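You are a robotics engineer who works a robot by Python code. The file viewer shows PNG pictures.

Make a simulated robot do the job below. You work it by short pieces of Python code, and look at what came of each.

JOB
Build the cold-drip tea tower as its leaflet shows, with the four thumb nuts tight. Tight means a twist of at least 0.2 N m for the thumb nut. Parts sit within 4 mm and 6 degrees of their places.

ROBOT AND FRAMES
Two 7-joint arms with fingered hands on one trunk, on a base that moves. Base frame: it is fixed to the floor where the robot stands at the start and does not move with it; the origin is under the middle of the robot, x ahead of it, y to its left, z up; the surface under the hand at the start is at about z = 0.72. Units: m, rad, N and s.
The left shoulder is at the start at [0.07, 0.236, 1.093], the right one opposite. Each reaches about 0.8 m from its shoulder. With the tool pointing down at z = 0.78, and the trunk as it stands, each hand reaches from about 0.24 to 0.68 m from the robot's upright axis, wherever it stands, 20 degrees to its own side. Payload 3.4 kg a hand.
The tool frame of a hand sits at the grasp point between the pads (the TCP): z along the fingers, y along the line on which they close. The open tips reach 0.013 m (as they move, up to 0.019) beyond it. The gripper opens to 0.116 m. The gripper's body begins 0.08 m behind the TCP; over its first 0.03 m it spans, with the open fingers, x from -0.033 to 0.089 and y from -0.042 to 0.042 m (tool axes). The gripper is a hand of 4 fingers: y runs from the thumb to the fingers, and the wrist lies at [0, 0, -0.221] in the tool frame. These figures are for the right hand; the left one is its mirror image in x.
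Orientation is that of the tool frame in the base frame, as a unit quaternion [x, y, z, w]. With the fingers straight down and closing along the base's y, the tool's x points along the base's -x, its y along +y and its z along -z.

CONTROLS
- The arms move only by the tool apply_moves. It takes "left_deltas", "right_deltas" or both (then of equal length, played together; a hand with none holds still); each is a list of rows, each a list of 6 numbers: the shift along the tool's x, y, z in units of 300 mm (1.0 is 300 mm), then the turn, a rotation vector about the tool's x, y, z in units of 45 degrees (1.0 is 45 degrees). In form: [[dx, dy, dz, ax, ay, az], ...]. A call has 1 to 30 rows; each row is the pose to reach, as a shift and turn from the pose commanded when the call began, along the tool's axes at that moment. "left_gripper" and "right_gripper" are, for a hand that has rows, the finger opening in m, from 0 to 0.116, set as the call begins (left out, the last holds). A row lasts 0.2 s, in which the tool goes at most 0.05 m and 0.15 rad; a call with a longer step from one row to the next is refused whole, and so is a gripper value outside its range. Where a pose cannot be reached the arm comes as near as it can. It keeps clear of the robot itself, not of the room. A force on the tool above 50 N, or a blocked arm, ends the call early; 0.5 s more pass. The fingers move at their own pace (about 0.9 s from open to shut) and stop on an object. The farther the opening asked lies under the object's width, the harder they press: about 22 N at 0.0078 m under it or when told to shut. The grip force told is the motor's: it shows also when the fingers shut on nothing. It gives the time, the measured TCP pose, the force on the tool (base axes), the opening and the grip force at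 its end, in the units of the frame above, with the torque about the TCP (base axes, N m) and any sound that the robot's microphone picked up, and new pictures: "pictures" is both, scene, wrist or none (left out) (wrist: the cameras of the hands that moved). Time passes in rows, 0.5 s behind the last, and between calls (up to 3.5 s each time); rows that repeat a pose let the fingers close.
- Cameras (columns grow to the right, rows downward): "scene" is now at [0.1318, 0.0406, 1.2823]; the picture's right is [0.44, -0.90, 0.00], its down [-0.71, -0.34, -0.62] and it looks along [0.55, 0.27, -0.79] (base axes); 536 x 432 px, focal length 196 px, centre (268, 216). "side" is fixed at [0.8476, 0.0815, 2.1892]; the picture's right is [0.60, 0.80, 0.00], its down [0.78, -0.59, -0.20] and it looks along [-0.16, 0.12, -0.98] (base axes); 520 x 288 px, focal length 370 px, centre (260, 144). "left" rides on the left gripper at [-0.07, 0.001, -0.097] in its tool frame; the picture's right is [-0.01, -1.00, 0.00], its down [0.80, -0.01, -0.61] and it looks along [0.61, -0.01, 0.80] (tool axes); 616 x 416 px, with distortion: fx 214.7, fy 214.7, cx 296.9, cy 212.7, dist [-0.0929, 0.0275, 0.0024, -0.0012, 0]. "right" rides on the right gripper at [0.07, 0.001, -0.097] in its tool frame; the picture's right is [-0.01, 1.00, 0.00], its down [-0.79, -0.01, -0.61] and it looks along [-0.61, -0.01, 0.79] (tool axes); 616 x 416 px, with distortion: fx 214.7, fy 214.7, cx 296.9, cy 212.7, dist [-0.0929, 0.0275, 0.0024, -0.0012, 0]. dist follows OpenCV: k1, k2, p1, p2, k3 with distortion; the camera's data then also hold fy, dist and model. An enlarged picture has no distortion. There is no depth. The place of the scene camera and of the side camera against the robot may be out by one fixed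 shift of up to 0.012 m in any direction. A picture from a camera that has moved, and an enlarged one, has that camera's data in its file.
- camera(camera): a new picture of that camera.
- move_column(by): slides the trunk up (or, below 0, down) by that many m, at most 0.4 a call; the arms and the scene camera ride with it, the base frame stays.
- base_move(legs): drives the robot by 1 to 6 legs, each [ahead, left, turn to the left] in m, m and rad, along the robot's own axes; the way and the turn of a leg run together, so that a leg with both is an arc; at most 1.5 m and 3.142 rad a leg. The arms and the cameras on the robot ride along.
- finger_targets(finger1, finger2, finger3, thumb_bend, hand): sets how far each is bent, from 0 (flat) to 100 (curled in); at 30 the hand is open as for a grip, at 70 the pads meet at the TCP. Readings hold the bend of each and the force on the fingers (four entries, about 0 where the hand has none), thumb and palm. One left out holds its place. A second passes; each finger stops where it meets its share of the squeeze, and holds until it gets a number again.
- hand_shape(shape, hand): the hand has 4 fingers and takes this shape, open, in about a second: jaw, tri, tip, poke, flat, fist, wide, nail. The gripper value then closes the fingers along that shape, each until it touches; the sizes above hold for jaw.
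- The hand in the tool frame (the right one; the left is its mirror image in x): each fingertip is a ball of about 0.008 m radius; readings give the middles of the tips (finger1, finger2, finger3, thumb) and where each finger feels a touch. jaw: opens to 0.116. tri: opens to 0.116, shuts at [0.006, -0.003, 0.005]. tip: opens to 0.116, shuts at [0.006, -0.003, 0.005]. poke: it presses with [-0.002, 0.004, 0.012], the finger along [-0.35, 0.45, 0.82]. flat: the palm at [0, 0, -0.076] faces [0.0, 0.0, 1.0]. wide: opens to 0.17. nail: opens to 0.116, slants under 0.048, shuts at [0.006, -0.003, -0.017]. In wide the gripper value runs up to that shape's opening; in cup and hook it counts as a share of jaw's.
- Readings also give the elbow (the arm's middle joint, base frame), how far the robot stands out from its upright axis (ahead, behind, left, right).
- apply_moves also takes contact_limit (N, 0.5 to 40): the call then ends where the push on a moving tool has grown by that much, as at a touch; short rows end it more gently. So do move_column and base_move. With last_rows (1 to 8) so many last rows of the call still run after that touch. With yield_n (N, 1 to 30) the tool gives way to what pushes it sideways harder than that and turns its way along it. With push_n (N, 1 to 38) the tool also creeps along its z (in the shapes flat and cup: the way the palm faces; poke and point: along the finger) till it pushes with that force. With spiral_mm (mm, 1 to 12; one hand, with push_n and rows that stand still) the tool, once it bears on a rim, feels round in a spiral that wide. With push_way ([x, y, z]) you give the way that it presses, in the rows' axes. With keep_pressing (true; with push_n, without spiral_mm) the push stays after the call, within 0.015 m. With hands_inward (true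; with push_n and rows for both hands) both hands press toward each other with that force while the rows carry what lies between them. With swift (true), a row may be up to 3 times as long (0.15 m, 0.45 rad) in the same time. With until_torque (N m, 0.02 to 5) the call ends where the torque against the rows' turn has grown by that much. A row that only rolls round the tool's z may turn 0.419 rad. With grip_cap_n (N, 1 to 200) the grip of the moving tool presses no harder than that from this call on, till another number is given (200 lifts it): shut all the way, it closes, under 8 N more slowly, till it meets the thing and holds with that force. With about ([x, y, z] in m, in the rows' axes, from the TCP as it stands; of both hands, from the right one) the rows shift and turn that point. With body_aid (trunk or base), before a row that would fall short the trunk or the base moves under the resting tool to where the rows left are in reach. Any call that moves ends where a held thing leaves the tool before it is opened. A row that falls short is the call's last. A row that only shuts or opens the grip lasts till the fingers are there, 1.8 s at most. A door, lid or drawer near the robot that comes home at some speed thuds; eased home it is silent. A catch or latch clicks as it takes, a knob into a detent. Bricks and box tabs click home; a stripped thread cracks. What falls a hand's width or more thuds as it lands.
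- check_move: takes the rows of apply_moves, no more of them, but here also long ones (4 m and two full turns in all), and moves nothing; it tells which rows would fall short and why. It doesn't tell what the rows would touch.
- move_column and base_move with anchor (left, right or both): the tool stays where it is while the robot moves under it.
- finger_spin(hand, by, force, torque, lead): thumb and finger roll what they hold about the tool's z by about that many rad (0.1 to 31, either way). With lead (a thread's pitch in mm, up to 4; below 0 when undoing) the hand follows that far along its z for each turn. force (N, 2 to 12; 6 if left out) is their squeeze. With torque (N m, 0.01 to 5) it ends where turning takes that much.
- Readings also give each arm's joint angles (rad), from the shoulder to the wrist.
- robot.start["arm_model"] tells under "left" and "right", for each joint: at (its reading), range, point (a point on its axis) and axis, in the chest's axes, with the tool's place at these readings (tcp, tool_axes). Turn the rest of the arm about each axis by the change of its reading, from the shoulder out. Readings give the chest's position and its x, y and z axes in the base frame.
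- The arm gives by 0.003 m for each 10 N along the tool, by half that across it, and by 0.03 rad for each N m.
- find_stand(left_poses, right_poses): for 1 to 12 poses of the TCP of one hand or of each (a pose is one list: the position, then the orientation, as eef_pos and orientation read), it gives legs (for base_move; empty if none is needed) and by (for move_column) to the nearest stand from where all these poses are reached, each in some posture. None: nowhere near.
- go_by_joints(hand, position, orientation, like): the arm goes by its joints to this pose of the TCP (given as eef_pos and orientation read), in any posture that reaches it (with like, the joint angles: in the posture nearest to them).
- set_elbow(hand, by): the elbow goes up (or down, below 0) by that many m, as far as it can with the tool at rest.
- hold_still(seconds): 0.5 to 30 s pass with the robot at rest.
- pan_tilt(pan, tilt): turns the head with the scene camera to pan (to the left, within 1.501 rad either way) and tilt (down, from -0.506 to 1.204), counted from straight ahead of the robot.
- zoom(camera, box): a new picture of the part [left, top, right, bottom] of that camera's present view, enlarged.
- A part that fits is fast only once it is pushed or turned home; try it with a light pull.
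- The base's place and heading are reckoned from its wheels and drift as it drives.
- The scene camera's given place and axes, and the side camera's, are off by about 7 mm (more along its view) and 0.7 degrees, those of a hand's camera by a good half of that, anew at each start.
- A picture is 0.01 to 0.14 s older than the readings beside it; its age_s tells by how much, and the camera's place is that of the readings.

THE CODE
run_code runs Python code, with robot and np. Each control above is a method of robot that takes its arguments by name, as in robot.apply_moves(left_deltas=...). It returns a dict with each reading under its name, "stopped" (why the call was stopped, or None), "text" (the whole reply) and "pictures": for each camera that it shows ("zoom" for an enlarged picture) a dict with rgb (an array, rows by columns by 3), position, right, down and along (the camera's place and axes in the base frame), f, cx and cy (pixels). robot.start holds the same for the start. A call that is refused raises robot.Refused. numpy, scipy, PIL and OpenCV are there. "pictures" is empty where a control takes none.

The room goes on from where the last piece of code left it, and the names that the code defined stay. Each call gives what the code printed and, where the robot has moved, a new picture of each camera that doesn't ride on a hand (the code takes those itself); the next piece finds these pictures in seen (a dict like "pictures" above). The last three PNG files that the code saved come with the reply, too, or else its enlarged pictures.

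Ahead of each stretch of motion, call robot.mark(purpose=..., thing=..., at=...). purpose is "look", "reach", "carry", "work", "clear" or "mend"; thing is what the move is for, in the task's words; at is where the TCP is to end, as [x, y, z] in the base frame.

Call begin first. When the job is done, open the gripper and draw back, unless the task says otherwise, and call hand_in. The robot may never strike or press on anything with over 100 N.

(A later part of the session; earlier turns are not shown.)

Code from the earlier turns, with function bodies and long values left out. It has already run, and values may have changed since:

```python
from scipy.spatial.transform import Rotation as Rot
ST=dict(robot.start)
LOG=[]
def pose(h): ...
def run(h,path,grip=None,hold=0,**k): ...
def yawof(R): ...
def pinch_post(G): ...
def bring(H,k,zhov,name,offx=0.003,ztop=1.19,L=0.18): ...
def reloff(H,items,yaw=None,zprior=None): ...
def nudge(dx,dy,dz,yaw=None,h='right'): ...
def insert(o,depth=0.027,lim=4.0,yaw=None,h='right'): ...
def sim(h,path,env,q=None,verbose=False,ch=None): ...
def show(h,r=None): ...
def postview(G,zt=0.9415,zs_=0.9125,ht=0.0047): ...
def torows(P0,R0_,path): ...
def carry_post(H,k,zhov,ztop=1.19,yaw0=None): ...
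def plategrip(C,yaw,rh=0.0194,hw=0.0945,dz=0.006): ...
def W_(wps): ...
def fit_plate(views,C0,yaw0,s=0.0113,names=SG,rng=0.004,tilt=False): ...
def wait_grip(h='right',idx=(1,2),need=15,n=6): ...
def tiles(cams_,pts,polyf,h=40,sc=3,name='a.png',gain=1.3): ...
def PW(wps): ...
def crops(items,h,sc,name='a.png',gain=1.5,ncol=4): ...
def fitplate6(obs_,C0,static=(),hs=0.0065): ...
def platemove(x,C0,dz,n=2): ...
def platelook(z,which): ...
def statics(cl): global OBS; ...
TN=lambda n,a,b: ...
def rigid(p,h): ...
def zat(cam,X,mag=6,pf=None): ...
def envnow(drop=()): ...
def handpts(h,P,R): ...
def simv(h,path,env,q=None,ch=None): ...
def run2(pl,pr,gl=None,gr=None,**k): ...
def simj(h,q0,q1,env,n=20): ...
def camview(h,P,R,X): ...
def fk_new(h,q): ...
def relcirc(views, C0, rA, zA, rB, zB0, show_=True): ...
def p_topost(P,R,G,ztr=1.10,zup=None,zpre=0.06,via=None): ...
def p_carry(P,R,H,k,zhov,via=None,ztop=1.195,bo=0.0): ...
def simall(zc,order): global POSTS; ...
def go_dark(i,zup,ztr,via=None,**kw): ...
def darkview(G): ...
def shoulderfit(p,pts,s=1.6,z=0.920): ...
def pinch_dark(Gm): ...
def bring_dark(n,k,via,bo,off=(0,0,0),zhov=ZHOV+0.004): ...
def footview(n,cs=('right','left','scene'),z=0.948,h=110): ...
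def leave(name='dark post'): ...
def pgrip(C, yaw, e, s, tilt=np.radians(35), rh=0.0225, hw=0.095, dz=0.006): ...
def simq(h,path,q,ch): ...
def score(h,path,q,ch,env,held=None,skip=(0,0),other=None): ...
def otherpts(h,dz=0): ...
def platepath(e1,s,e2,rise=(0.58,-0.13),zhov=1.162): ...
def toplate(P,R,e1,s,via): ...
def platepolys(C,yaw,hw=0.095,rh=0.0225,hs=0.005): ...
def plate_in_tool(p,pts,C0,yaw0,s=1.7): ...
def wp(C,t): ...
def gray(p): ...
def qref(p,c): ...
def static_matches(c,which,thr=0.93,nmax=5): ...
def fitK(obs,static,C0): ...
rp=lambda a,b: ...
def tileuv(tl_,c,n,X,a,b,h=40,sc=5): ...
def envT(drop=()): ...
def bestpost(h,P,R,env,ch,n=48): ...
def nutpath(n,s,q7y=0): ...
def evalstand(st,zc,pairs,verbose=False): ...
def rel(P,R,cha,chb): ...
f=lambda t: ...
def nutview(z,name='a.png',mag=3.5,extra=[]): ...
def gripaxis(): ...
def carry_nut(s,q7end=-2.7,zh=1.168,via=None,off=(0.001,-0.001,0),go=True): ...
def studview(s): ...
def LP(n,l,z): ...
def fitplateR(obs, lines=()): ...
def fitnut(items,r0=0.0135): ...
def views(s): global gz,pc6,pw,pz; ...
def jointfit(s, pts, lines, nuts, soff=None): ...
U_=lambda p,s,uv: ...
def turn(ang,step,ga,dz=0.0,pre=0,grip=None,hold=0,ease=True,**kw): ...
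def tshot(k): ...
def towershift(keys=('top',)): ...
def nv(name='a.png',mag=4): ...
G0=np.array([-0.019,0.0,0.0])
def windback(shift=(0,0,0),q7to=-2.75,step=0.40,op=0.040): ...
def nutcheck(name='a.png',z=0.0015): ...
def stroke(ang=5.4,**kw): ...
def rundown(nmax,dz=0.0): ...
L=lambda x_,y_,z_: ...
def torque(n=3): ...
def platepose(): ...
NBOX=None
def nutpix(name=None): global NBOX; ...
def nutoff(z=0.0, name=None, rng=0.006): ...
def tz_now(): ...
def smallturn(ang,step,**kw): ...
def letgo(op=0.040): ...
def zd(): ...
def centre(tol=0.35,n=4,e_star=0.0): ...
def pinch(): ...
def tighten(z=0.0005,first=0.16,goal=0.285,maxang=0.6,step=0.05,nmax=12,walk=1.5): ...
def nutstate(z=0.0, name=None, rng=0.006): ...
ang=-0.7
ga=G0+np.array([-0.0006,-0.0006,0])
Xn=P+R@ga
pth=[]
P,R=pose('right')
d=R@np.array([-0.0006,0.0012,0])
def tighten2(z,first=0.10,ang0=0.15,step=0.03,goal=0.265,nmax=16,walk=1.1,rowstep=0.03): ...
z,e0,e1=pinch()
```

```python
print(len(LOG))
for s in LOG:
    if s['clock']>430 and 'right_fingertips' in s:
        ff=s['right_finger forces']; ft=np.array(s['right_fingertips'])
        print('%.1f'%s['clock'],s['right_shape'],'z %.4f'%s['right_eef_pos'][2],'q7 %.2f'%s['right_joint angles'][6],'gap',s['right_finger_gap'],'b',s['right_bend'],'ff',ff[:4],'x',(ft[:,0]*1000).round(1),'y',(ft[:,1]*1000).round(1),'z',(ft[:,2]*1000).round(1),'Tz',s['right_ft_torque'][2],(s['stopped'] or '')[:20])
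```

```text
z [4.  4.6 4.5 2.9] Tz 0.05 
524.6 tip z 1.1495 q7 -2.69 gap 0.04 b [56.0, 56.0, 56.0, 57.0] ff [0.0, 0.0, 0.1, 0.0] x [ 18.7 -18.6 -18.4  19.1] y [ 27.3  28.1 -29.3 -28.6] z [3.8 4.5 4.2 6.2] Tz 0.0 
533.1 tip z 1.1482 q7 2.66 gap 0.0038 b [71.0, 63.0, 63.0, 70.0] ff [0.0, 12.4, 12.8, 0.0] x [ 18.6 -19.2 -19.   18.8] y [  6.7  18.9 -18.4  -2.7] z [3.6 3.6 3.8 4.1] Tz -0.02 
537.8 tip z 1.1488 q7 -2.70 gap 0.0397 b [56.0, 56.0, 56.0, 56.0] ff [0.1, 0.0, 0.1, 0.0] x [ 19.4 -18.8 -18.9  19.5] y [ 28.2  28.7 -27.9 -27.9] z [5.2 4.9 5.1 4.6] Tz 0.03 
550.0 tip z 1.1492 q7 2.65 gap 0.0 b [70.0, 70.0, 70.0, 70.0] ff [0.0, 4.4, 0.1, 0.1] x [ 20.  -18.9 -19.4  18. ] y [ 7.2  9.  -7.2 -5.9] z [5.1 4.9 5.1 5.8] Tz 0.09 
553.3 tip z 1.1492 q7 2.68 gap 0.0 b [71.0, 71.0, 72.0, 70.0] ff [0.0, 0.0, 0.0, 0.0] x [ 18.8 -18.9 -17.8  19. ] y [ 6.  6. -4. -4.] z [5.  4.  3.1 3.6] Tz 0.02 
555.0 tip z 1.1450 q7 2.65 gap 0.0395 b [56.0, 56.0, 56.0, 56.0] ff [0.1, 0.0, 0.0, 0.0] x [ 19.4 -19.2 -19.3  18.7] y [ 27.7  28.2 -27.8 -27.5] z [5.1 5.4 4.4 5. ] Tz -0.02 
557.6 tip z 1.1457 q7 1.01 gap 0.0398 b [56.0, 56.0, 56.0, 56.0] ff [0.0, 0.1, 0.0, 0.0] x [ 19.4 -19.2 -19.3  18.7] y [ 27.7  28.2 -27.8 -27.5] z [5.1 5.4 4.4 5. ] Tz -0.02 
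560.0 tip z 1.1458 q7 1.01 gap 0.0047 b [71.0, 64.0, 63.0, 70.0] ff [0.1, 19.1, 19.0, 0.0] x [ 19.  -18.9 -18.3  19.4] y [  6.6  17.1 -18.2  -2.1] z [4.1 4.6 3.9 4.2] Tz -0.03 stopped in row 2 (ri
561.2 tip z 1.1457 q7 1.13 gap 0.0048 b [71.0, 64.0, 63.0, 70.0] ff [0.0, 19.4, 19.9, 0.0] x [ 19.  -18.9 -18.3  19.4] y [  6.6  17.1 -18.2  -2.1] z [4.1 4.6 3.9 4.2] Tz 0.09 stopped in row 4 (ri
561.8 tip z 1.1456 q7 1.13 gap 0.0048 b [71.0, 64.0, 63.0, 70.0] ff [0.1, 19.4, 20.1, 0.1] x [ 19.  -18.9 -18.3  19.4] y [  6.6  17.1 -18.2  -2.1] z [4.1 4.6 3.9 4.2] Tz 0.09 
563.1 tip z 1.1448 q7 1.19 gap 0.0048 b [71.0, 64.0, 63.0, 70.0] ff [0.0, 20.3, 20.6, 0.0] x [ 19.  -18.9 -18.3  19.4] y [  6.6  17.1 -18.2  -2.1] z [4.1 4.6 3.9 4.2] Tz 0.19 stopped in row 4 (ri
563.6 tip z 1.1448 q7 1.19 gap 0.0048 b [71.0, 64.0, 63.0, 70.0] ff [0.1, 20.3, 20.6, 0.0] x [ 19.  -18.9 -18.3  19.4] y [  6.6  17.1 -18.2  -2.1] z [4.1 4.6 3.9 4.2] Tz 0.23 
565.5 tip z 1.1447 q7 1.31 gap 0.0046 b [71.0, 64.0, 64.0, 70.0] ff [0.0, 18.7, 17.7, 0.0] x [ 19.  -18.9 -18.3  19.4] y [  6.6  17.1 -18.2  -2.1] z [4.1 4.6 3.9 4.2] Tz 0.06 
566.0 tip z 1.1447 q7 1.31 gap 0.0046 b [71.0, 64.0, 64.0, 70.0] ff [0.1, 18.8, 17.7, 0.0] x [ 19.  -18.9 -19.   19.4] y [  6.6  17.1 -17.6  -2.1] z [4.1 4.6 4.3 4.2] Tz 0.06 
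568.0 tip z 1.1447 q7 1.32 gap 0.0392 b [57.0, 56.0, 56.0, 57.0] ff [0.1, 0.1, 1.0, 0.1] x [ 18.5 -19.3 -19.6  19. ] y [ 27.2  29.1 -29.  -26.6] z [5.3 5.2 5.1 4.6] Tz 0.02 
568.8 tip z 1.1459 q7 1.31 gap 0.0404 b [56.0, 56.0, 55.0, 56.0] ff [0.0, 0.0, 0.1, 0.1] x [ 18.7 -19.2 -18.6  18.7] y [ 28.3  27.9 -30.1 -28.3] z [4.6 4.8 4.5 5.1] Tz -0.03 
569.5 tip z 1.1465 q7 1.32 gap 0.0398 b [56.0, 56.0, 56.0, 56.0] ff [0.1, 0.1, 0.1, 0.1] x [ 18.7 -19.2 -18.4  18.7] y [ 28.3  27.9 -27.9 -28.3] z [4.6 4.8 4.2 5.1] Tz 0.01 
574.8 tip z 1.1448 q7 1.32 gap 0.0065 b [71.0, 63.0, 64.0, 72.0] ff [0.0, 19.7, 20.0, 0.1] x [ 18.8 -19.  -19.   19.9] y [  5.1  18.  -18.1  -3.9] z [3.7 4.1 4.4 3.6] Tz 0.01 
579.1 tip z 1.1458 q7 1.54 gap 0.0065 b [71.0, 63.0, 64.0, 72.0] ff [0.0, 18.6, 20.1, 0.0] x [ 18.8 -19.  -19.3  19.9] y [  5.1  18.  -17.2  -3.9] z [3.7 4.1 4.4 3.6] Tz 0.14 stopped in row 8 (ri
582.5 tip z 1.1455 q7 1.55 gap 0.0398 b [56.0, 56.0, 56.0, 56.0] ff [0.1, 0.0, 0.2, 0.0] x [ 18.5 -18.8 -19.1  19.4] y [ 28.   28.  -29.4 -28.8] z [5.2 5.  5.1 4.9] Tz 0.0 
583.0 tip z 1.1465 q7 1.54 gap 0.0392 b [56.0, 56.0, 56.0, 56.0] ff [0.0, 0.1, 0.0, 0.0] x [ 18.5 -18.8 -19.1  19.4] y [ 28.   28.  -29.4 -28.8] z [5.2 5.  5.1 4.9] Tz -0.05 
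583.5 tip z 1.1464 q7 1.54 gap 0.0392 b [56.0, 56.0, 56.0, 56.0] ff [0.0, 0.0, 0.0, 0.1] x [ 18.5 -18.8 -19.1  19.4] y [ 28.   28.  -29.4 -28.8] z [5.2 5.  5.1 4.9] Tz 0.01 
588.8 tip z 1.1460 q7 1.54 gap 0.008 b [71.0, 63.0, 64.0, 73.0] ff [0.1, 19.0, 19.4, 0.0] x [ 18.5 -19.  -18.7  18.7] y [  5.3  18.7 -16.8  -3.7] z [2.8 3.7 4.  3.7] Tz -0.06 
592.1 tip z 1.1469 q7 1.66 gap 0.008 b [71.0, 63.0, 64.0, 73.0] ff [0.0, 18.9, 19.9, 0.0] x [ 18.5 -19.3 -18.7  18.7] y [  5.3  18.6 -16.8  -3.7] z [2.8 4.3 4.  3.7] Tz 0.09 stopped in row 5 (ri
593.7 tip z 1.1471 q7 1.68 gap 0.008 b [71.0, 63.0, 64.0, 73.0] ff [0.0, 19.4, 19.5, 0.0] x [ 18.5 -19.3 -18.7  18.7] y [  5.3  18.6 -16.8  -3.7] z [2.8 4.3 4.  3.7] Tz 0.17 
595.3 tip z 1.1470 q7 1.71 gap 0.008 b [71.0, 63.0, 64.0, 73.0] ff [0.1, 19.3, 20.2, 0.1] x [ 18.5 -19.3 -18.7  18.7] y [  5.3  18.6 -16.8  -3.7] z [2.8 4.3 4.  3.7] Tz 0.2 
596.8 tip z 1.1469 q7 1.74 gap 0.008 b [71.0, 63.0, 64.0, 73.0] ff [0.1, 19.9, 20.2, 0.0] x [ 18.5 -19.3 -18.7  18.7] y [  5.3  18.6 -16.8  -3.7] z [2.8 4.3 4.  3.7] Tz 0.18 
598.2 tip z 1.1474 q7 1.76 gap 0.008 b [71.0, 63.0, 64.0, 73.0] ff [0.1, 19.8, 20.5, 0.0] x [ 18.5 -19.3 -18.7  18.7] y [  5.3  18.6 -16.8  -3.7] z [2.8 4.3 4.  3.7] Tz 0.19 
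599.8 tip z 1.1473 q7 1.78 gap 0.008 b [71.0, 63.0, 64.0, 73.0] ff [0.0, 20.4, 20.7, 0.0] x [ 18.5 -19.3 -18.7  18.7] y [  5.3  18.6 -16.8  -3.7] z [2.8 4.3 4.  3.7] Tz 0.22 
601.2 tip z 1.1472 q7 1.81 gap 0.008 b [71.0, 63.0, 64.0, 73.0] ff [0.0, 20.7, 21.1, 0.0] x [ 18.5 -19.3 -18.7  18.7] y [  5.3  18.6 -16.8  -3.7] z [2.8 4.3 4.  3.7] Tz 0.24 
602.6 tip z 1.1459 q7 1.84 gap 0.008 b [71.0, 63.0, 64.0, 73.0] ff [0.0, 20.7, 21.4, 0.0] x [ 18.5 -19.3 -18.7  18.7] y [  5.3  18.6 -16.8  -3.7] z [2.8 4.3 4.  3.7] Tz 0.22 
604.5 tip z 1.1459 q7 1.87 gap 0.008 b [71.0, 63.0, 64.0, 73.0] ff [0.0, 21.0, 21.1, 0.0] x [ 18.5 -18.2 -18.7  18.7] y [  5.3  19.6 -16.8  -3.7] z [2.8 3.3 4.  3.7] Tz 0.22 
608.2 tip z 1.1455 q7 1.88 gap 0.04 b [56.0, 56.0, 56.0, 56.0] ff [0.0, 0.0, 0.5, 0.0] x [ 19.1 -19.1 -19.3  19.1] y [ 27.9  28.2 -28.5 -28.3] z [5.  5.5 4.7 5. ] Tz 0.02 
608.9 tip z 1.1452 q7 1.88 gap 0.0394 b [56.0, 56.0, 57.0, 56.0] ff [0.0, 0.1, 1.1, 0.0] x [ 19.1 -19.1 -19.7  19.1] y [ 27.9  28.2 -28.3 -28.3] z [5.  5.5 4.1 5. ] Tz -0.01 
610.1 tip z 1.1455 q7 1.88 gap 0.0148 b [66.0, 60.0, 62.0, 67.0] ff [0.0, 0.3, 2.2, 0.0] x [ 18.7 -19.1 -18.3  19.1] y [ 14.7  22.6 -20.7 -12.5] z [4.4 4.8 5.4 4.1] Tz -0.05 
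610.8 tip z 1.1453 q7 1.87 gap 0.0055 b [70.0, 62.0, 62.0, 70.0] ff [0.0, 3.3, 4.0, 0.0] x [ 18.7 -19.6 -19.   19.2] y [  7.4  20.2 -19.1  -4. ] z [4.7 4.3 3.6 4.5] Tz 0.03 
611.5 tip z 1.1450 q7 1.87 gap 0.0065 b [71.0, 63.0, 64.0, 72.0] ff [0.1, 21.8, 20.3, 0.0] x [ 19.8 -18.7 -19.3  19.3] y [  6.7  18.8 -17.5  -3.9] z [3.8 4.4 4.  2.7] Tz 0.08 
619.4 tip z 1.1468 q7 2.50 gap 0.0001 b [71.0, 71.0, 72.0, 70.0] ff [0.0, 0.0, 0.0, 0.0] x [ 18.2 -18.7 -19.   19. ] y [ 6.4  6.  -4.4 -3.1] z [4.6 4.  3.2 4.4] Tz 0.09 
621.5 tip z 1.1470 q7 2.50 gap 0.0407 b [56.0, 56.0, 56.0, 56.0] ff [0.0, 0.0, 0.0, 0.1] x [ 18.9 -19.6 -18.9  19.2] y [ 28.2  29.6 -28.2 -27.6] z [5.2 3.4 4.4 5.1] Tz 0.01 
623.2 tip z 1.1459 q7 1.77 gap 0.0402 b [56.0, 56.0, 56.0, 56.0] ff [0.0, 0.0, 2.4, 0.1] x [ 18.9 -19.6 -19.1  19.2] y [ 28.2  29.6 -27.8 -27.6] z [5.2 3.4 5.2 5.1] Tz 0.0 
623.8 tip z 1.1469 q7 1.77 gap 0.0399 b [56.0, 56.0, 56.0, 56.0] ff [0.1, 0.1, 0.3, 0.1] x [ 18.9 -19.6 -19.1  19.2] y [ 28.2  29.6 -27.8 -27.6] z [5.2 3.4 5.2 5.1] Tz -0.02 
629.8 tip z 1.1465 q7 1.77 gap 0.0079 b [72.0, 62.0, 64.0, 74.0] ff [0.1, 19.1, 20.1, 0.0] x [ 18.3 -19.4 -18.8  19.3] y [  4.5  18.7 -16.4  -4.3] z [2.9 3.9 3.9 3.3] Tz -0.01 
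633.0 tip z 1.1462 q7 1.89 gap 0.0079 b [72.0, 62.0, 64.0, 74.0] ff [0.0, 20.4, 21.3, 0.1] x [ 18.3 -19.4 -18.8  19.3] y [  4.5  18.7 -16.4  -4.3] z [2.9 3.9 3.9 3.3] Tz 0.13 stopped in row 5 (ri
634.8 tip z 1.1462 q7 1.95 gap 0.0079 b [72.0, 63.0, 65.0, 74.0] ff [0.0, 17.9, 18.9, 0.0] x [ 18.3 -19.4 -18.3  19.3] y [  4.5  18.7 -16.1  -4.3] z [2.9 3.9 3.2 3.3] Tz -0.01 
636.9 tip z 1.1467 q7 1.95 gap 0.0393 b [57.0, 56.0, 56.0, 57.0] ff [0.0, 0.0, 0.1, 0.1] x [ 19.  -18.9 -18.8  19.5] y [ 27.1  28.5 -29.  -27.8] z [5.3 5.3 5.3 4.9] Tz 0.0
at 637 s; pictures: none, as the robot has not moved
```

```python
for h in ('left','right'):
    L=sorted([(max(s[h+'_finger forces'][:4]),s['clock'],s[h+'_finger forces'],s[h+'_shape'],s[h+'_grip_force'],s[h+'_finger_gap']) for s in LOG if h+'_finger forces' in s and s['clock']<480],reverse=True)[:8]
    for l in L: print(h,l[1:])
for s in LOG:
    if s['clock']>470 and 'right_fingertips' in s and min(s['right_finger forces'][1:3])>3:
        R_=Rot.from_quat(s['right_orientation']).as_matrix(); Fw=np.array(s['right_wrist_force']); Tq=np.array(s['right_ft_torque'])
        Fm=np.array(s.get('right_mean force',Fw))
        print('%.1f'%s['clock'],'z %.4f q7 %.2f'%(s['right_eef_pos'][2],s['right_joint angles'][6]),'grip',s['right_grip_force'],'ff',s['right_finger forces'][1:3],'Ftool',(R_.T@Fw).round(1),'Ttool',(R_.T@Tq).round(2),'tau nut %.3f'%(Tq[2]-np.cross(R_@G0,Fw)[2]))
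```

```text
left (265.4, [0.0, 11.9, 12.0, 0.0, 0.0, 0.1], 'jaw', 14.0, 0.0001)
left (264.6, [0.0, 12.0, 11.8, 0.1, 0.1, 0.1], 'jaw', 14.1, 0.0001)
left (261.0, [0.1, 12.0, 12.0, 0.0, 0.1, 0.1], 'jaw', 14.2, 0.0001)
left (270.7, [0.0, 11.8, 11.9, 0.1, 0.0, 0.0], 'jaw', 13.2, 0.0001)
left (269.5, [0.1, 11.9, 11.9, 0.1, 0.0, 0.1], 'jaw', 13.7, 0.0001)
left (136.7, [0.0, 0.0, 0.1, 0.2, 0.0, 0.0], 'jaw', 0.1, 0.1158)
left (476.3, [0.0, 0.0, 0.0, 0.1, 0.0, 0.0], 'jaw', 0.0, 0.0142)
left (471.7, [0.0, 0.1, 0.0, 0.1, 0.0, 0.2], 'jaw', 0.1, 0.0142)
right (47.5, [0.0, 21.5, 21.6, 0.0, 0.1, 0.0], 'tip', 22.1, 0.0033)
right (339.6, [0.1, 21.5, 21.3, 0.1, 0.1, 0.1], 'tip', 22.2, 0.0021)
right (88.2, [0.1, 21.3, 21.4, 0.1, 0.0, 0.0], 'tip', 22.1, 0.0035)
right (66.6, [0.0, 21.2, 20.9, 0.0, 0.1, 0.0], 'tip', 21.5, 0.0042)
right (305.0, [0.0, 20.9, 20.7, 0.0, 0.0, 0.0], 'tip', 22.3, 0.0027)
right (355.3, [0.0, 20.5, 20.6, 0.1, 0.0, 0.0], 'tip', 22.0, 0.0053)
right (422.6, [0.0, 20.2, 20.5, 0.0, 0.0, 0.0], 'tip', 22.3, 0.0189)
right (352.8, [0.0, 20.3, 20.4, 0.0, 0.0, 0.0], 'tip', 21.7, 0.0053)
471.7 z 1.1509 q7 -2.68 grip 14.0 ff [12.4, 12.5] Ftool [-0.8  0.9 -1.4] Ttool [ 0.01 -0.03 -0.01] tau nut -0.008
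476.3 z 1.1496 q7 -0.03 grip 14.3 ff [12.6, 12.9] Ftool [ 0.3 -0.1 -2.8] Ttool [ 0.03 -0.05 -0.07] tau nut 0.073
481.0 z 1.1482 q7 2.87 grip 13.8 ff [12.6, 12.8] Ftool [ 0.4  1.2 -2.2] Ttool [ 0.04 -0.02 -0.04] tau nut 0.018
497.1 z 1.1484 q7 1.19 grip 14.4 ff [12.1, 11.9] Ftool [ 0.6 -0.  -1.7] Ttool [-0.05 -0.08 -0.05] tau nut 0.050
499.9 z 1.1473 q7 2.71 grip 14.2 ff [12.1, 11.9] Ftool [ 0.6  0.3 -2.6] Ttool [-0.01  0.    0.02] tau nut -0.027
515.9 z 1.1496 q7 2.65 grip 14.5 ff [12.3, 12.7] Ftool [ 0.3 -0.8  1.3] Ttool [-0.05  0.01 -0.05] tau nut 0.065
533.1 z 1.1482 q7 2.66 grip 14.3 ff [12.4, 12.8] Ftool [-0.1 -1.1  0.2] Ttool [-0.02  0.02  0.02] tau nut 0.001
560.0 z 1.1458 q7 1.01 grip 21.3 ff [19.1, 19.0] Ftool [-0.1 -1.5  0.8] Ttool [0.01 0.04 0.03] tau nut -0.002
561.2 z 1.1457 q7 1.13 grip 22.1 ff [19.4, 19.9] Ftool [ 0.  -0.8 -1.1] Ttool [-0.01 -0.03 -0.09] tau nut 0.105
561.8 z 1.1456 q7 1.13 grip 21.9 ff [19.4, 20.1] Ftool [-0.2 -0.1 -1.2] Ttool [-0.03  0.01 -0.09] tau nut 0.092
563.1 z 1.1448 q7 1.19 grip 21.2 ff [20.3, 20.6] Ftool [-0.3 -0.4 -1.1] Ttool [ 0.02 -0.01 -0.19] tau nut 0.197
563.6 z 1.1448 q7 1.19 grip 22.7 ff [20.3, 20.6] Ftool [-0.5  0.3 -1.7] Ttool [ 0.03 -0.03 -0.23] tau nut 0.224
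565.5 z 1.1447 q7 1.31 grip 22.0 ff [18.7, 17.7] Ftool [ 2.4 -0.6 -1.8] Ttool [-0.02  0.09 -0.06] tau nut 0.072
566.0 z 1.1447 q7 1.31 grip 21.5 ff [18.8, 17.7] Ftool [ 1.6 -1.  -2.4] Ttool [-0.01  0.06 -0.06] tau nut 0.080
574.8 z 1.1448 q7 1.32 grip 21.9 ff [19.7, 20.0] Ftool [-1.1 -0.   0.9] Ttool [-0.    0.03 -0.01] tau nut 0.011
579.1 z 1.1458 q7 1.54 grip 22.2 ff [18.6, 20.1] Ftool [-2.6 -0.9  0.5] Ttool [ 0.02  0.01 -0.14] tau nut 0.157
588.8 z 1.1460 q7 1.54 grip 21.5 ff [19.0, 19.4] Ftool [ 0.2 -0.5  1.6] Ttool [0.04 0.03 0.06] tau nut -0.051
592.1 z 1.1469 q7 1.66 grip 22.6 ff [18.9, 19.9] Ftool [ 0.1 -1.  -0.6] Ttool [ 0.06  0.   -0.09] tau nut 0.109
593.7 z 1.1471 q7 1.68 grip 22.0 ff [19.4, 19.5] Ftool [-0.2 -1.1  1.1] Ttool [ 0.04  0.02 -0.17] tau nut 0.191
595.3 z 1.1470 q7 1.71 grip 22.3 ff [19.3, 20.2] Ftool [-1.  -0.8 -0.4] Ttool [ 0.04 -0.05 -0.2 ] tau nut 0.215
596.8 z 1.1469 q7 1.74 grip 22.1 ff [19.9, 20.2] Ftool [ 0.3 -0.3 -1.5] Ttool [ 0.03 -0.03 -0.18] tau nut 0.186
598.2 z 1.1474 q7 1.76 grip 21.9 ff [19.8, 20.5] Ftool [-0.2 -1.8  0.8] Ttool [ 0.05  0.01 -0.19] tau nut 0.224
599.8 z 1.1473 q7 1.78 grip 21.4 ff [20.4, 20.7] Ftool [ 0.2 -0.   0. ] Ttool [ 0.05 -0.03 -0.22] tau nut 0.220
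601.2 z 1.1472 q7 1.81 grip 22.2 ff [20.7, 21.1] Ftool [-0.5 -0.1 -2. ] Ttool [-0.01 -0.04 -0.24] tau nut 0.242
602.6 z 1.1459 q7 1.84 grip 22.5 ff [20.7, 21.4] Ftool [ 0.6 -0.9 -1.3] Ttool [ 0.01  0.   -0.22] tau nut 0.236
604.5 z 1.1459 q7 1.87 grip 21.9 ff [21.0, 21.1] Ftool [ 0.  -0.1 -0.2] Ttool [ 0.01 -0.05 -0.22] tau nut 0.222
610.8 z 1.1453 q7 1.87 grip 21.4 ff [3.3, 4.0] Ftool [-0.2 -0.2  0.3] Ttool [ 0.06 -0.06 -0.03] tau nut 0.033
611.5 z 1.1450 q7 1.87 grip 22.2 ff [21.8, 20.3] Ftool [-0.4 -0.  -1.1] Ttool [-0.06 -0.04 -0.08] tau nut 0.081
629.8 z 1.1465 q7 1.77 grip 21.7 ff [19.1, 20.1] Ftool [-0.7 -1.8  3.7] Ttool [0.01 0.05 0.01] tau nut 0.023
633.0 z 1.1462 q7 1.89 grip 21.8 ff [20.4, 21.3] Ftool [-0.6 -1.3  1.1] Ttool [ 0.06  0.03 -0.13] tau nut 0.154
634.8 z 1.1462 q7 1.95 grip 21.6 ff [17.9, 18.9] Ftool [-0.8 -0.4  0.8] Ttool [-0.    0.04  0.01] tau nut -0.002
at 637 s; pictures: none, as the robot has not moved
```

```python
seenk=set()
for s in LOG:
    if s['clock']<475 and 'right_fingertips' in s and max(s['right_finger forces'][:4])>3:
        ft=np.array(s['right_fingertips']); k=tuple(ft[:,1].round(4))
        if k in seenk: continue
        seenk.add(k)
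        print('%.1f'%s['clock'],s['right_shape'],'grip',s['right_grip_force'],'gap',s['right_finger_gap'],'ff',s['right_finger forces'][:4],'x',(ft[:,0]*1000).round(1),'y',(ft[:,1]*1000).round(1),'z',(ft[:,2]*1000).round(1))
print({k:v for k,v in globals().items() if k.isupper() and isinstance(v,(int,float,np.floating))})
s=[s for s in LOG if abs(s['clock']-601.2)<0.1][0]; print(s['text'])
```

```text
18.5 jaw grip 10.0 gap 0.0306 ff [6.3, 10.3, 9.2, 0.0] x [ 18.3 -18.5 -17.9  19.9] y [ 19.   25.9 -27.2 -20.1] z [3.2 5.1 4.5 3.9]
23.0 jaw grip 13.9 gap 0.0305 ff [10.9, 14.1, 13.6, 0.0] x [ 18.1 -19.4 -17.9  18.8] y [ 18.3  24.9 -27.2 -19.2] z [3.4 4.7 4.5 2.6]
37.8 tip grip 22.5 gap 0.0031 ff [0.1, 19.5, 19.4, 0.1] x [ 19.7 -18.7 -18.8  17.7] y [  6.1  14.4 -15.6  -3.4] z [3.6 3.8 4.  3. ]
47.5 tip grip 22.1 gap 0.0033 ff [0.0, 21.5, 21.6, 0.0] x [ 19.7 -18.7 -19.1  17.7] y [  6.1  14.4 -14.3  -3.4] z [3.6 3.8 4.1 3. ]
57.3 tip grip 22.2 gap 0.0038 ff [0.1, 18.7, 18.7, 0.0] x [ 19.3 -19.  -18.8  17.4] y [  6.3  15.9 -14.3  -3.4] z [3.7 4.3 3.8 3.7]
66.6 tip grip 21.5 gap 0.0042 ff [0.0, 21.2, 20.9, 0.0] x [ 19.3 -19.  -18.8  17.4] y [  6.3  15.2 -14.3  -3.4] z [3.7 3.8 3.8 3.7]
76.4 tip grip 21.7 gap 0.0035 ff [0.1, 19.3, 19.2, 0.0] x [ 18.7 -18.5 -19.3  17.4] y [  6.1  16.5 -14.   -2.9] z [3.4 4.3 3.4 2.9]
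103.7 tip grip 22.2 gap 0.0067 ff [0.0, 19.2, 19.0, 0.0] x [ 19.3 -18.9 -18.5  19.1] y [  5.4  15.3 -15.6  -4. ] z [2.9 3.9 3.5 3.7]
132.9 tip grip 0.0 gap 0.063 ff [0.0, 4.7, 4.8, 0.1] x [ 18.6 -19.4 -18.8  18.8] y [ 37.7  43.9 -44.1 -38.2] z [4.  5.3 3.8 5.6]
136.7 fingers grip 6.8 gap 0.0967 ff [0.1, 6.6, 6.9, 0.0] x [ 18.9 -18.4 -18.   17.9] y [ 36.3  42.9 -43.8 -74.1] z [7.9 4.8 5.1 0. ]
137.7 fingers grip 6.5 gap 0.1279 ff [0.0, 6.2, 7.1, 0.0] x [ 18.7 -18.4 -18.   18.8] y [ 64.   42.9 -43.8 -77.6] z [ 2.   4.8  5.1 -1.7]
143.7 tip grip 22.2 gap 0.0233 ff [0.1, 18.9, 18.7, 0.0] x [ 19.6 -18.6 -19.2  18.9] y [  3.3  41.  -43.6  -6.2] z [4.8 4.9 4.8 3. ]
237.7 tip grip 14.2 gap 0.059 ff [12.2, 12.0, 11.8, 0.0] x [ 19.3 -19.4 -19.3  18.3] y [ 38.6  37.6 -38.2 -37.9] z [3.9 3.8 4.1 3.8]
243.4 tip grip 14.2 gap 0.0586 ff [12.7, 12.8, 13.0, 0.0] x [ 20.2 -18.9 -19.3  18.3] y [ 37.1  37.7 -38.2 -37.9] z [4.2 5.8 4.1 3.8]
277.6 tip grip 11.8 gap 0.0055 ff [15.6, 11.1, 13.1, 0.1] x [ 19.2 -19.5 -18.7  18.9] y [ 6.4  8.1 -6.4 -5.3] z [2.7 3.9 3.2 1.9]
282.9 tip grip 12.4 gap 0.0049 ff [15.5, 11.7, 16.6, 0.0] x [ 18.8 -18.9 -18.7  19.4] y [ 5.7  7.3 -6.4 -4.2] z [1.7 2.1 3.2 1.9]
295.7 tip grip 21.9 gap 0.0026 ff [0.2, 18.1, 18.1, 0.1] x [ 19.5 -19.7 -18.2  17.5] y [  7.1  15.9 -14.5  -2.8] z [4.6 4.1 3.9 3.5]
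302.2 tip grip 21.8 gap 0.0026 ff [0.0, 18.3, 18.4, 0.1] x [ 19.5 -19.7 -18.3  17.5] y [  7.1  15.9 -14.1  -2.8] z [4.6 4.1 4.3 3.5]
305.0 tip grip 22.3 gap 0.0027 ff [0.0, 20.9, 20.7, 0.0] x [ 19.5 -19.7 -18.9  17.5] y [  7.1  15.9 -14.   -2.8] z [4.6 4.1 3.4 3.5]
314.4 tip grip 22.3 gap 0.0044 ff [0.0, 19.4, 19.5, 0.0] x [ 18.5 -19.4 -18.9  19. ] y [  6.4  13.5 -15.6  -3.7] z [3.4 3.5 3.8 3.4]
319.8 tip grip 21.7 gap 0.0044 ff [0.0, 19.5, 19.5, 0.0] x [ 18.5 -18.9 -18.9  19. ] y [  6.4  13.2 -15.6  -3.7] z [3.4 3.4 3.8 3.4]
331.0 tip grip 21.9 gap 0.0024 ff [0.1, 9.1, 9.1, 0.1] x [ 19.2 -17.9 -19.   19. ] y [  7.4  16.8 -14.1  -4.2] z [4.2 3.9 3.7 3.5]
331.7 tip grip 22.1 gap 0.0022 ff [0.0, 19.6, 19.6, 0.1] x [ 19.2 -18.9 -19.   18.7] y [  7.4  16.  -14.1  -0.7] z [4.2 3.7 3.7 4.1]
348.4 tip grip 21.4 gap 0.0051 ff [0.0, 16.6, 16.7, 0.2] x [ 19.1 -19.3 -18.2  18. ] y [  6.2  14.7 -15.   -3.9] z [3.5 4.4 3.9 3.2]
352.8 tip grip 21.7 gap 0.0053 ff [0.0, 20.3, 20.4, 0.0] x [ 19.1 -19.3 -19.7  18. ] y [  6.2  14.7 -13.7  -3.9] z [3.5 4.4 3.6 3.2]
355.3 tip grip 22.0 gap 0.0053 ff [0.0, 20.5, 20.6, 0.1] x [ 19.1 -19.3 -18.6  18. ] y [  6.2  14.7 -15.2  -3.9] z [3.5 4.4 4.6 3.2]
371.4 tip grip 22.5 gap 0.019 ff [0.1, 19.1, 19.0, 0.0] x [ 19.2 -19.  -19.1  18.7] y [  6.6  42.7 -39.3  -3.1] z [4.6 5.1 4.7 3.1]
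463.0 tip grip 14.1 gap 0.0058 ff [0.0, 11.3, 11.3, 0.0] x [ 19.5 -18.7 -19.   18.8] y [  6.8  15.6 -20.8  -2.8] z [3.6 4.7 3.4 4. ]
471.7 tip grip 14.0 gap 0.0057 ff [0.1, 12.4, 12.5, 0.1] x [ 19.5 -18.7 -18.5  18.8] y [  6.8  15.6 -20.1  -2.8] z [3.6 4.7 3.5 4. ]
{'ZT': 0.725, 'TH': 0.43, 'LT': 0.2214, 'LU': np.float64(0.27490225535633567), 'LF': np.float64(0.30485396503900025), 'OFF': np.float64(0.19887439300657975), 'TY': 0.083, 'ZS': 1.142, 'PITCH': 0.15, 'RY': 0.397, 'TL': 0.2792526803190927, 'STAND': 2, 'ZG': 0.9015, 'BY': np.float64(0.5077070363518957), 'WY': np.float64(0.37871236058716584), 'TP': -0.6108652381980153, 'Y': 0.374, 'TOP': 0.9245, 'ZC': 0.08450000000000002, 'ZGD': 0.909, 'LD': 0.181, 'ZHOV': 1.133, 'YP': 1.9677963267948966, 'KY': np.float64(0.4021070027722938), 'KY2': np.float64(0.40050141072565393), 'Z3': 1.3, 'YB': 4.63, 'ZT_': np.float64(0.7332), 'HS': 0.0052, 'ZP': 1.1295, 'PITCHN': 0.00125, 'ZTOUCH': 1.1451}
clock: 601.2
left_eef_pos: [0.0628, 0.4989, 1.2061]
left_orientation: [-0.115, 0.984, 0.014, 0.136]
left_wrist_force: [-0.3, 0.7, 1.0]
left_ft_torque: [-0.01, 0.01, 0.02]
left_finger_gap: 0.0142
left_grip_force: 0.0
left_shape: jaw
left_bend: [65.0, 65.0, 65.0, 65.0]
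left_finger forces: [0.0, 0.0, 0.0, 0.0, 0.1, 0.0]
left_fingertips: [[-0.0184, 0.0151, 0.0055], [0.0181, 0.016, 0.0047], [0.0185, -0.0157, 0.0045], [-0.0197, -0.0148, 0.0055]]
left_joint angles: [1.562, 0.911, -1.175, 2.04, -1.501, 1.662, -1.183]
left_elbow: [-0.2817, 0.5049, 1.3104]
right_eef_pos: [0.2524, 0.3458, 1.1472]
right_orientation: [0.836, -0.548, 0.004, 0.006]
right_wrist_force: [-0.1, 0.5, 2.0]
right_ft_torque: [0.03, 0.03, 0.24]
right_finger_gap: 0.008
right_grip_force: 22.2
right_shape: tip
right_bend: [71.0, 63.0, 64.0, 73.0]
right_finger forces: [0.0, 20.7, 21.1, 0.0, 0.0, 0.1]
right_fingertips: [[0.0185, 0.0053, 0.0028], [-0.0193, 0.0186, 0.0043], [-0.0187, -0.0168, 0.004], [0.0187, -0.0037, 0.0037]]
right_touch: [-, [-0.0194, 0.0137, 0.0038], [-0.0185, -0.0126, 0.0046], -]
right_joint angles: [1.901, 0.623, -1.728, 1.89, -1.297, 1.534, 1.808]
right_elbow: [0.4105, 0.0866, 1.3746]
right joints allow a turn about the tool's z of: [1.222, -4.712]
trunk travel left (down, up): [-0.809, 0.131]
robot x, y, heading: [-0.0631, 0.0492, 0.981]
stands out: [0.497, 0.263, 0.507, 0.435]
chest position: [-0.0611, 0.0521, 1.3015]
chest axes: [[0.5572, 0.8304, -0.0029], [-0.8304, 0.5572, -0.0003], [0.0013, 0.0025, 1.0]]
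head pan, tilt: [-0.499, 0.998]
at 637 s; pictures: none, as the robot has not moved
```

```python
for s in LOG:
    if s['clock']>455 and 'right_touch' in s and max(s['right_finger forces'][:4])>2:
        ft=np.array(s['right_fingertips'])
        print('%.1f'%s['clock'],'q7 %.2f'%s['right_joint angles'][6],'ff',s['right_finger forces'][1:3],'Tz',s['right_ft_torque'][2],'touch',s['right_touch'],'tips',ft[1].tolist(),ft[2].tolist())
```

```text
455.4 q7 -2.24 ff [2.4, 0.0] Tz 0.0 touch [[0.0125, 0.0262, 0.0041], [-0.0112, 0.0279, 0.004], None, None] tips [-0.0187, 0.0278, 0.0037] [-0.0196, -0.0277, 0.0032]
463.0 q7 -2.38 ff [11.3, 11.3] Tz 0.01 touch [None, [-0.0188, 0.0108, 0.0045], [-0.0183, -0.0161, 0.004], None] tips [-0.0187, 0.0156, 0.0047] [-0.019, -0.0208, 0.0034]
469.0 q7 -2.70 ff [11.2, 11.2] Tz 0.01 touch [None, [-0.0196, 0.0108, 0.0041], [-0.0183, -0.0151, 0.0037], None] tips [-0.0187, 0.0156, 0.0047] [-0.019, -0.0208, 0.0034]
469.7 q7 -2.69 ff [11.2, 11.2] Tz -0.02 touch [None, [-0.0186, 0.0112, 0.0038], [-0.0184, -0.0147, 0.0041], None] tips [-0.0187, 0.0156, 0.0047] [-0.019, -0.0208, 0.0034]
471.7 q7 -2.68 ff [12.4, 12.5] Tz 0.01 touch [None, [-0.0194, 0.0107, 0.004], [-0.0184, -0.0158, 0.0038], None] tips [-0.0187, 0.0156, 0.0047] [-0.0185, -0.0201, 0.0035]
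476.3 q7 -0.03 ff [12.6, 12.9] Tz 0.07 touch [None, [-0.0192, 0.011, 0.0038], [-0.0184, -0.0144, 0.0038], None] tips [-0.0187, 0.0156, 0.0047] [-0.0185, -0.0201, 0.0035]
481.0 q7 2.87 ff [12.6, 12.8] Tz 0.04 touch [None, [-0.0193, 0.0115, 0.0039], [-0.0179, -0.0152, 0.0035], None] tips [-0.0187, 0.0156, 0.0047] [-0.0185, -0.0201, 0.0035]
497.1 q7 1.19 ff [12.1, 11.9] Tz 0.05 touch [None, [-0.0198, 0.0144, 0.0038], [-0.0203, -0.0115, 0.0038], None] tips [-0.0195, 0.019, 0.004] [-0.0195, -0.0171, 0.0042]
499.9 q7 2.71 ff [12.1, 11.9] Tz -0.02 touch [None, [-0.0201, 0.0136, 0.0037], [-0.0198, -0.0121, 0.0043], None] tips [-0.0195, 0.019, 0.004] [-0.0195, -0.0171, 0.0042]
515.9 q7 2.65 ff [12.3, 12.7] Tz 0.05 touch [None, [-0.0195, 0.0135, 0.0039], [-0.0177, -0.0129, 0.0043], None] tips [-0.0193, 0.0185, 0.0046] [-0.0191, -0.0177, 0.0045]
533.1 q7 2.66 ff [12.4, 12.8] Tz -0.02 touch [None, [-0.0186, 0.0139, 0.0035], [-0.0194, -0.0128, 0.0041], None] tips [-0.0192, 0.0189, 0.0036] [-0.019, -0.0184, 0.0038]
550.0 q7 2.65 ff [4.4, 0.1] Tz 0.09 touch [None, [-0.0242, 0.0096, 0.0032], None, None] tips [-0.0189, 0.009, 0.0049] [-0.0194, -0.0072, 0.0051]
560.0 q7 1.01 ff [19.1, 19.0] Tz -0.03 touch [None, [-0.0175, 0.0126, 0.0035], [-0.019, -0.0139, 0.0039], None] tips [-0.0189, 0.0171, 0.0046] [-0.0183, -0.0182, 0.0039]
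561.2 q7 1.13 ff [19.4, 19.9] Tz 0.09 touch [None, [-0.0186, 0.0138, 0.0043], [-0.018, -0.0139, 0.0037], None] tips [-0.0189, 0.0171, 0.0046] [-0.0183, -0.0182, 0.0039]
561.8 q7 1.13 ff [19.4, 20.1] Tz 0.09 touch [None, [-0.0185, 0.0129, 0.0044], [-0.0177, -0.0137, 0.0042], None] tips [-0.0189, 0.0171, 0.0046] [-0.0183, -0.0182, 0.0039]
563.1 q7 1.19 ff [20.3, 20.6] Tz 0.19 touch [None, [-0.0193, 0.0128, 0.0043], [-0.0182, -0.014, 0.0036], None] tips [-0.0189, 0.0171, 0.0046] [-0.0183, -0.0182, 0.0039]
563.6 q7 1.19 ff [20.3, 20.6] Tz 0.23 touch [None, [-0.0198, 0.0132, 0.0038], [-0.0181, -0.0135, 0.0046], None] tips [-0.0189, 0.0171, 0.0046] [-0.0183, -0.0182, 0.0039]
565.5 q7 1.31 ff [18.7, 17.7] Tz 0.06 touch [None, [-0.0202, 0.0124, 0.0042], [-0.0197, -0.0126, 0.0041], None] tips [-0.0189, 0.0171, 0.0046] [-0.0183, -0.0182, 0.0039]
566.0 q7 1.31 ff [18.8, 17.7] Tz 0.06 touch [None, [-0.0197, 0.0122, 0.004], [-0.0203, -0.0129, 0.0044], None] tips [-0.0189, 0.0171, 0.0046] [-0.019, -0.0176, 0.0043]
574.8 q7 1.32 ff [19.7, 20.0] Tz 0.01 touch [None, [-0.0168, 0.0128, 0.004], [-0.0167, -0.013, 0.0045], None] tips [-0.019, 0.018, 0.0041] [-0.019, -0.0181, 0.0044]
579.1 q7 1.54 ff [18.6, 20.1] Tz 0.14 touch [None, [-0.0184, 0.0134, 0.0037], [-0.0173, -0.0134, 0.0042], None] tips [-0.019, 0.018, 0.0041] [-0.0193, -0.0172, 0.0044]
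588.8 q7 1.54 ff [19.0, 19.4] Tz -0.06 touch [None, [-0.0178, 0.0139, 0.0041], [-0.0189, -0.013, 0.0037], None] tips [-0.019, 0.0187, 0.0037] [-0.0187, -0.0168, 0.004]
592.1 q7 1.66 ff [18.9, 19.9] Tz 0.09 touch [None, [-0.0192, 0.0146, 0.004], [-0.0191, -0.0133, 0.0047], None] tips [-0.0193, 0.0186, 0.0043] [-0.0187, -0.0168, 0.004]
593.7 q7 1.68 ff [19.4, 19.5] Tz 0.17 touch [None, [-0.0194, 0.0139, 0.0042], [-0.018, -0.0127, 0.0037], None] tips [-0.0193, 0.0186, 0.0043] [-0.0187, -0.0168, 0.004]
595.3 q7 1.71 ff [19.3, 20.2] Tz 0.2 touch [None, [-0.0194, 0.0142, 0.0036], [-0.0184, -0.012, 0.0046], None] tips [-0.0193, 0.0186, 0.0043] [-0.0187, -0.0168, 0.004]
596.8 q7 1.74 ff [19.9, 20.2] Tz 0.18 touch [None, [-0.0189, 0.0141, 0.0043], [-0.0175, -0.0135, 0.0046], None] tips [-0.0193, 0.0186, 0.0043] [-0.0187, -0.0168, 0.004]
598.2 q7 1.76 ff [19.8, 20.5] Tz 0.19 touch [None, [-0.0182, 0.0145, 0.0036], [-0.0181, -0.0134, 0.0036], None] tips [-0.0193, 0.0186, 0.0043] [-0.0187, -0.0168, 0.004]
599.8 q7 1.78 ff [20.4, 20.7] Tz 0.22 touch [None, [-0.0187, 0.0139, 0.0042], [-0.0178, -0.0131, 0.0044], None] tips [-0.0193, 0.0186, 0.0043] [-0.0187, -0.0168, 0.004]
601.2 q7 1.81 ff [20.7, 21.1] Tz 0.24 touch [None, [-0.0194, 0.0137, 0.0038], [-0.0185, -0.0126, 0.0046], None] tips [-0.0193, 0.0186, 0.0043] [-0.0187, -0.0168, 0.004]
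602.6 q7 1.84 ff [20.7, 21.4] Tz 0.22 touch [None, [-0.0192, 0.0135, 0.004], [-0.0175, -0.0135, 0.0044], None] tips [-0.0193, 0.0186, 0.0043] [-0.0187, -0.0168, 0.004]
604.5 q7 1.87 ff [21.0, 21.1] Tz 0.22 touch [None, [-0.0188, 0.0144, 0.0033], [-0.0181, -0.0127, 0.0045], None] tips [-0.0182, 0.0196, 0.0033] [-0.0187, -0.0168, 0.004]
610.1 q7 1.88 ff [0.3, 2.2] Tz -0.05 touch [None, None, [-0.0213, -0.0193, 0.0117], None] tips [-0.0191, 0.0226, 0.0048] [-0.0183, -0.0207, 0.0054]
610.8 q7 1.87 ff [3.3, 4.0] Tz 0.03 touch [None, [-0.0197, 0.0145, 0.0047], [-0.0186, -0.0145, 0.0059], None] tips [-0.0196, 0.0202, 0.0043] [-0.019, -0.0191, 0.0036]
611.5 q7 1.87 ff [21.8, 20.3] Tz 0.08 touch [None, [-0.0203, 0.0148, 0.0052], [-0.0182, -0.0134, 0.0046], None] tips [-0.0187, 0.0188, 0.0044] [-0.0193, -0.0175, 0.004]
623.2 q7 1.77 ff [0.0, 2.4] Tz 0.0 touch [None, None, [-0.0217, -0.0301, 0.0136], None] tips [-0.0196, 0.0296, 0.0034] [-0.0191, -0.0278, 0.0052]
629.8 q7 1.77 ff [19.1, 20.1] Tz -0.01 touch [None, [-0.0198, 0.0139, 0.0043], [-0.0178, -0.0121, 0.004], None] tips [-0.0194, 0.0187, 0.0039] [-0.0188, -0.0164, 0.0039]
633.0 q7 1.89 ff [20.4, 21.3] Tz 0.13 touch [None, [-0.0185, 0.0155, 0.0043], [-0.0187, -0.012, 0.0037], None] tips [-0.0194, 0.0187, 0.0039] [-0.0188, -0.0164, 0.0039]
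634.8 q7 1.95 ff [17.9, 18.9] Tz -0.01 touch [None, [-0.0177, 0.014, 0.0042], [-0.0178, -0.0116, 0.0037], None] tips [-0.0194, 0.0187, 0.0039] [-0.0183, -0.0161, 0.0032]
at 637 s; pictures: none, as the robot has not moved
```

```python
for s in LOG:
    if 'right_touch' in s and min(s['right_finger forces'][1:3])>3 and s['clock']<455:
        Fw=np.array(s.get('right_mean force',s['right_wrist_force']))
        if np.linalg.norm(Fw)>5: print('%.1f'%s['clock'],'P',s['right_eef_pos'],'ff',s['right_finger forces'],'F',Fw,'T',s['right_ft_torque'],(s['stopped'] or '')[:60])
for s in LOG:
    if 440<s['clock']<464 and 'right_touch' in s: print('%.1f'%s['clock'],s['right_shape'],s['right_eef_pos'],s['right_grip_force'],s['right_finger forces'],s['right_touch'],np.array(s['right_fingertips'])[:,1])
```

```text
455.4 tip [0.5731, 0.0976, 0.7342] 0.0 [2.3, 2.4, 0.0, 0.1, 0.0, 0.0] [[0.0125, 0.0262, 0.0041], [-0.0112, 0.0279, 0.004], None, None] [ 0.0289  0.0278 -0.0277 -0.0278]
456.6 fingers [0.5732, 0.0973, 0.7346] 0.6 [0.0, 1.7, 0.0, 0.0, 0.0, 0.1] [None, [-0.0175, 0.0284, 0.013], None, None] [ 0.0478  0.0271 -0.0277 -0.0278]
457.6 fingers [0.5951, 0.1154, 0.7347] 0.7 [0.1, 0.8, 0.0, 0.0, 0.1, 0.0] [None, [-0.017, 0.0302, 0.0143], None, None] [ 0.0478  0.0251 -0.0277 -0.0278]
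463.0 tip [0.5963, 0.1145, 0.7346] 14.1 [0.0, 11.3, 11.3, 0.0, 0.0, 0.0] [None, [-0.0188, 0.0108, 0.0045], [-0.0183, -0.0161, 0.004], None] [ 0.0068  0.0156 -0.0208 -0.0028]
at 637 s; pictures: none, as the robot has not moved
```

```python
for s in LOG:
    if 424<s['clock']<470 and 'right_fingertips' in s: print('%.1f'%s['clock'],s['right_shape'],s['right_eef_pos'],'grip',s['right_grip_force'],'gap',s['right_finger_gap'],s['right_finger forces'],s.get('right_touch'),np.array(s['right_fingertips'])[:,1],s['right_wrist_force'],(s['stopped'] or '')[:40])
for s in LOG:
    if 276<s['clock']<284 and 'right_fingertips' in s: print('%.1f'%s['clock'],s['right_shape'],'grip',s['right_grip_force'],'gap',s['right_finger_gap'],s['right_finger forces'],s.get('right_touch'),s['right_fingertips'])
```

```text
443.6 tip [0.7269, 0.1515, 0.9594] grip 0.1 gap 0.088 [0.1, 0.0, 0.0, 0.0, 0.0, 0.0] None [ 0.0521  0.052  -0.0515 -0.0521] [-0.7, 0.1, -0.4] 
445.9 tip [0.5708, 0.0839, 0.9566] grip 0.1 gap 0.088 [0.0, 0.1, 0.1, 0.0, 0.1, 0.0] None [ 0.0521  0.052  -0.0515 -0.0521] [0.6, 0.5, -0.5] 
447.9 tip [0.5701, 0.0824, 0.8389] grip 0.0 gap 0.088 [0.0, 0.0, 0.1, 0.0, 0.0, 0.0] None [ 0.0521  0.052  -0.0515 -0.0521] [0.4, 0.4, 0.3] 
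449.4 tip [0.5716, 0.0807, 0.7618] grip 0.0 gap 0.0218 [0.0, 0.1, 0.1, 0.1, 0.0, 0.0] None [ 0.0159  0.0154 -0.0141 -0.0166] [-0.3, -0.3, 0.1] 
451.6 tip [0.5711, 0.0807, 0.7332] grip 0.0 gap 0.0226 [0.0, 0.2, 0.0, 0.0, 0.1, 0.1] None [ 0.0189  0.0194 -0.019  -0.0188] [0.2, -0.8, 0.1] stopped in row 6 (right hand): the force
453.4 tip [0.5718, 0.0792, 0.7342] grip 18.4 gap 0.0 [0.0, 0.1, 0.0, 0.0, 0.0, 0.0] None [ 0.003   0.0026 -0.0031 -0.0035] [-0.2, -0.3, -0.1] 
455.4 tip [0.5731, 0.0976, 0.7342] grip 0.0 gap 0.0412 [2.3, 2.4, 0.0, 0.1, 0.0, 0.0] [[0.0125, 0.0262, 0.0041], [-0.0112, 0.0279, 0.004], None, None] [ 0.0289  0.0278 -0.0277 -0.0278] [0.3, -0.4, 1.1] 
456.6 fingers [0.5732, 0.0973, 0.7346] grip 0.6 gap 0.0614 [0.0, 1.7, 0.0, 0.0, 0.0, 0.1] [None, [-0.0175, 0.0284, 0.013], None, None] [ 0.0478  0.0271 -0.0277 -0.0278] [-0.3, -0.3, 1.4] 
457.6 fingers [0.5951, 0.1154, 0.7347] grip 0.7 gap 0.0614 [0.1, 0.8, 0.0, 0.0, 0.1, 0.0] [None, [-0.017, 0.0302, 0.0143], None, None] [ 0.0478  0.0251 -0.0277 -0.0278] [0.4, -0.1, 1.2] 
463.0 tip [0.5963, 0.1145, 0.7346] grip 14.1 gap 0.0058 [0.0, 11.3, 11.3, 0.0, 0.0, 0.0] [None, [-0.0188, 0.0108, 0.0045], [-0.0183, -0.0161, 0.004], None] [ 0.0068  0.0156 -0.0208 -0.0028] [0.4, 0.9, -0.2] 
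469.0 tip [0.227, 0.3645, 1.1645] grip 13.8 gap 0.0057 [0.1, 11.2, 11.2, 0.1, 0.1, 0.1] [None, [-0.0196, 0.0108, 0.0041], [-0.0183, -0.0151, 0.0037], None] [ 0.0068  0.0156 -0.0208 -0.0028] [0.2, 0.2, 0.1] 
469.7 tip [0.2261, 0.3599, 1.1607] grip 14.3 gap 0.0057 [0.0, 11.2, 11.2, 0.0, 0.0, 0.0] [None, [-0.0186, 0.0112, 0.0038], [-0.0184, -0.0147, 0.0041], None] [ 0.0068  0.0156 -0.0208 -0.0028] [0.5, -0.6, 0.0] 
276.2 tip grip 0.0 gap 0.0234 [0.0, 0.0, 0.1, 0.0, 0.0, 0.1] None [[0.0197, 0.0204, 0.005], [-0.019, 0.02, 0.004], [-0.0187, -0.0197, 0.0046], [0.0183, -0.0197, 0.0053]]
277.6 tip grip 11.8 gap 0.0055 [15.6, 11.1, 13.1, 0.1, 10.0, 0.0] [[0.015, 0.0053, 0.0034], [-0.0139, 0.0071, 0.0027], [-0.0136, -0.0052, 0.0029], [0.0151, -0.0035, 0.001]] [[0.0192, 0.0064, 0.0027], [-0.0195, 0.0081, 0.0039], [-0.0187, -0.0064, 0.0032], [0.0189, -0.0053, 0.0019]]
282.9 tip grip 12.4 gap 0.0049 [15.5, 11.7, 16.6, 0.0, 11.1, 0.1] [[0.0142, 0.0039, 0.0018], [-0.0144, 0.0068, 0.0023], [-0.0154, -0.0045, 0.0039], [0.0139, -0.0029, 0.0018]] [[0.0188, 0.0057, 0.0017], [-0.0189, 0.0073, 0.0021], [-0.0187, -0.0064, 0.0032], [0.0194, -0.0042, 0.0019]]
at 637 s; pictures: none, as the robot has not moved
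```

```python
for i in range(3):
    r=robot.camera(camera='right'); print([k for k in r.keys()]); print(r['text'][:600])
r=robot.zoom(camera='right',box=NBOX); print(r.keys(), r['text'][:800])
try:
    r=robot.check_move(right_deltas=[[0,0,0,0,0,0]]); print(r.keys(), r['text'][:500])
except Exception as e: print(e)
```

```text
['stopped', 'text', 'taken', 'pictures']
taken
['stopped', 'text', 'taken', 'pictures']
taken
['stopped', 'text', 'taken', 'pictures']
taken
dict_keys(['stopped', 'text', '3.92 times; it has an f, cx and cy of its own', 'pictures']) 3.92 times; it has an f, cx and cy of its own
dict_keys(['stopped', 'text', 'every row is in reach', 'right fingertips at the last pose, as now bent (base frame)', 'pictures']) every row is in reach
right fingertips at the last pose, as now bent (base frame): [[0.229, 0.32, 1.142], [0.217, 0.356, 1.141], [0.272, 0.372, 1.141], [0.282, 0.335, 1.141]]
at 637 s; pictures: scene, side, 1242_zoom.png
```

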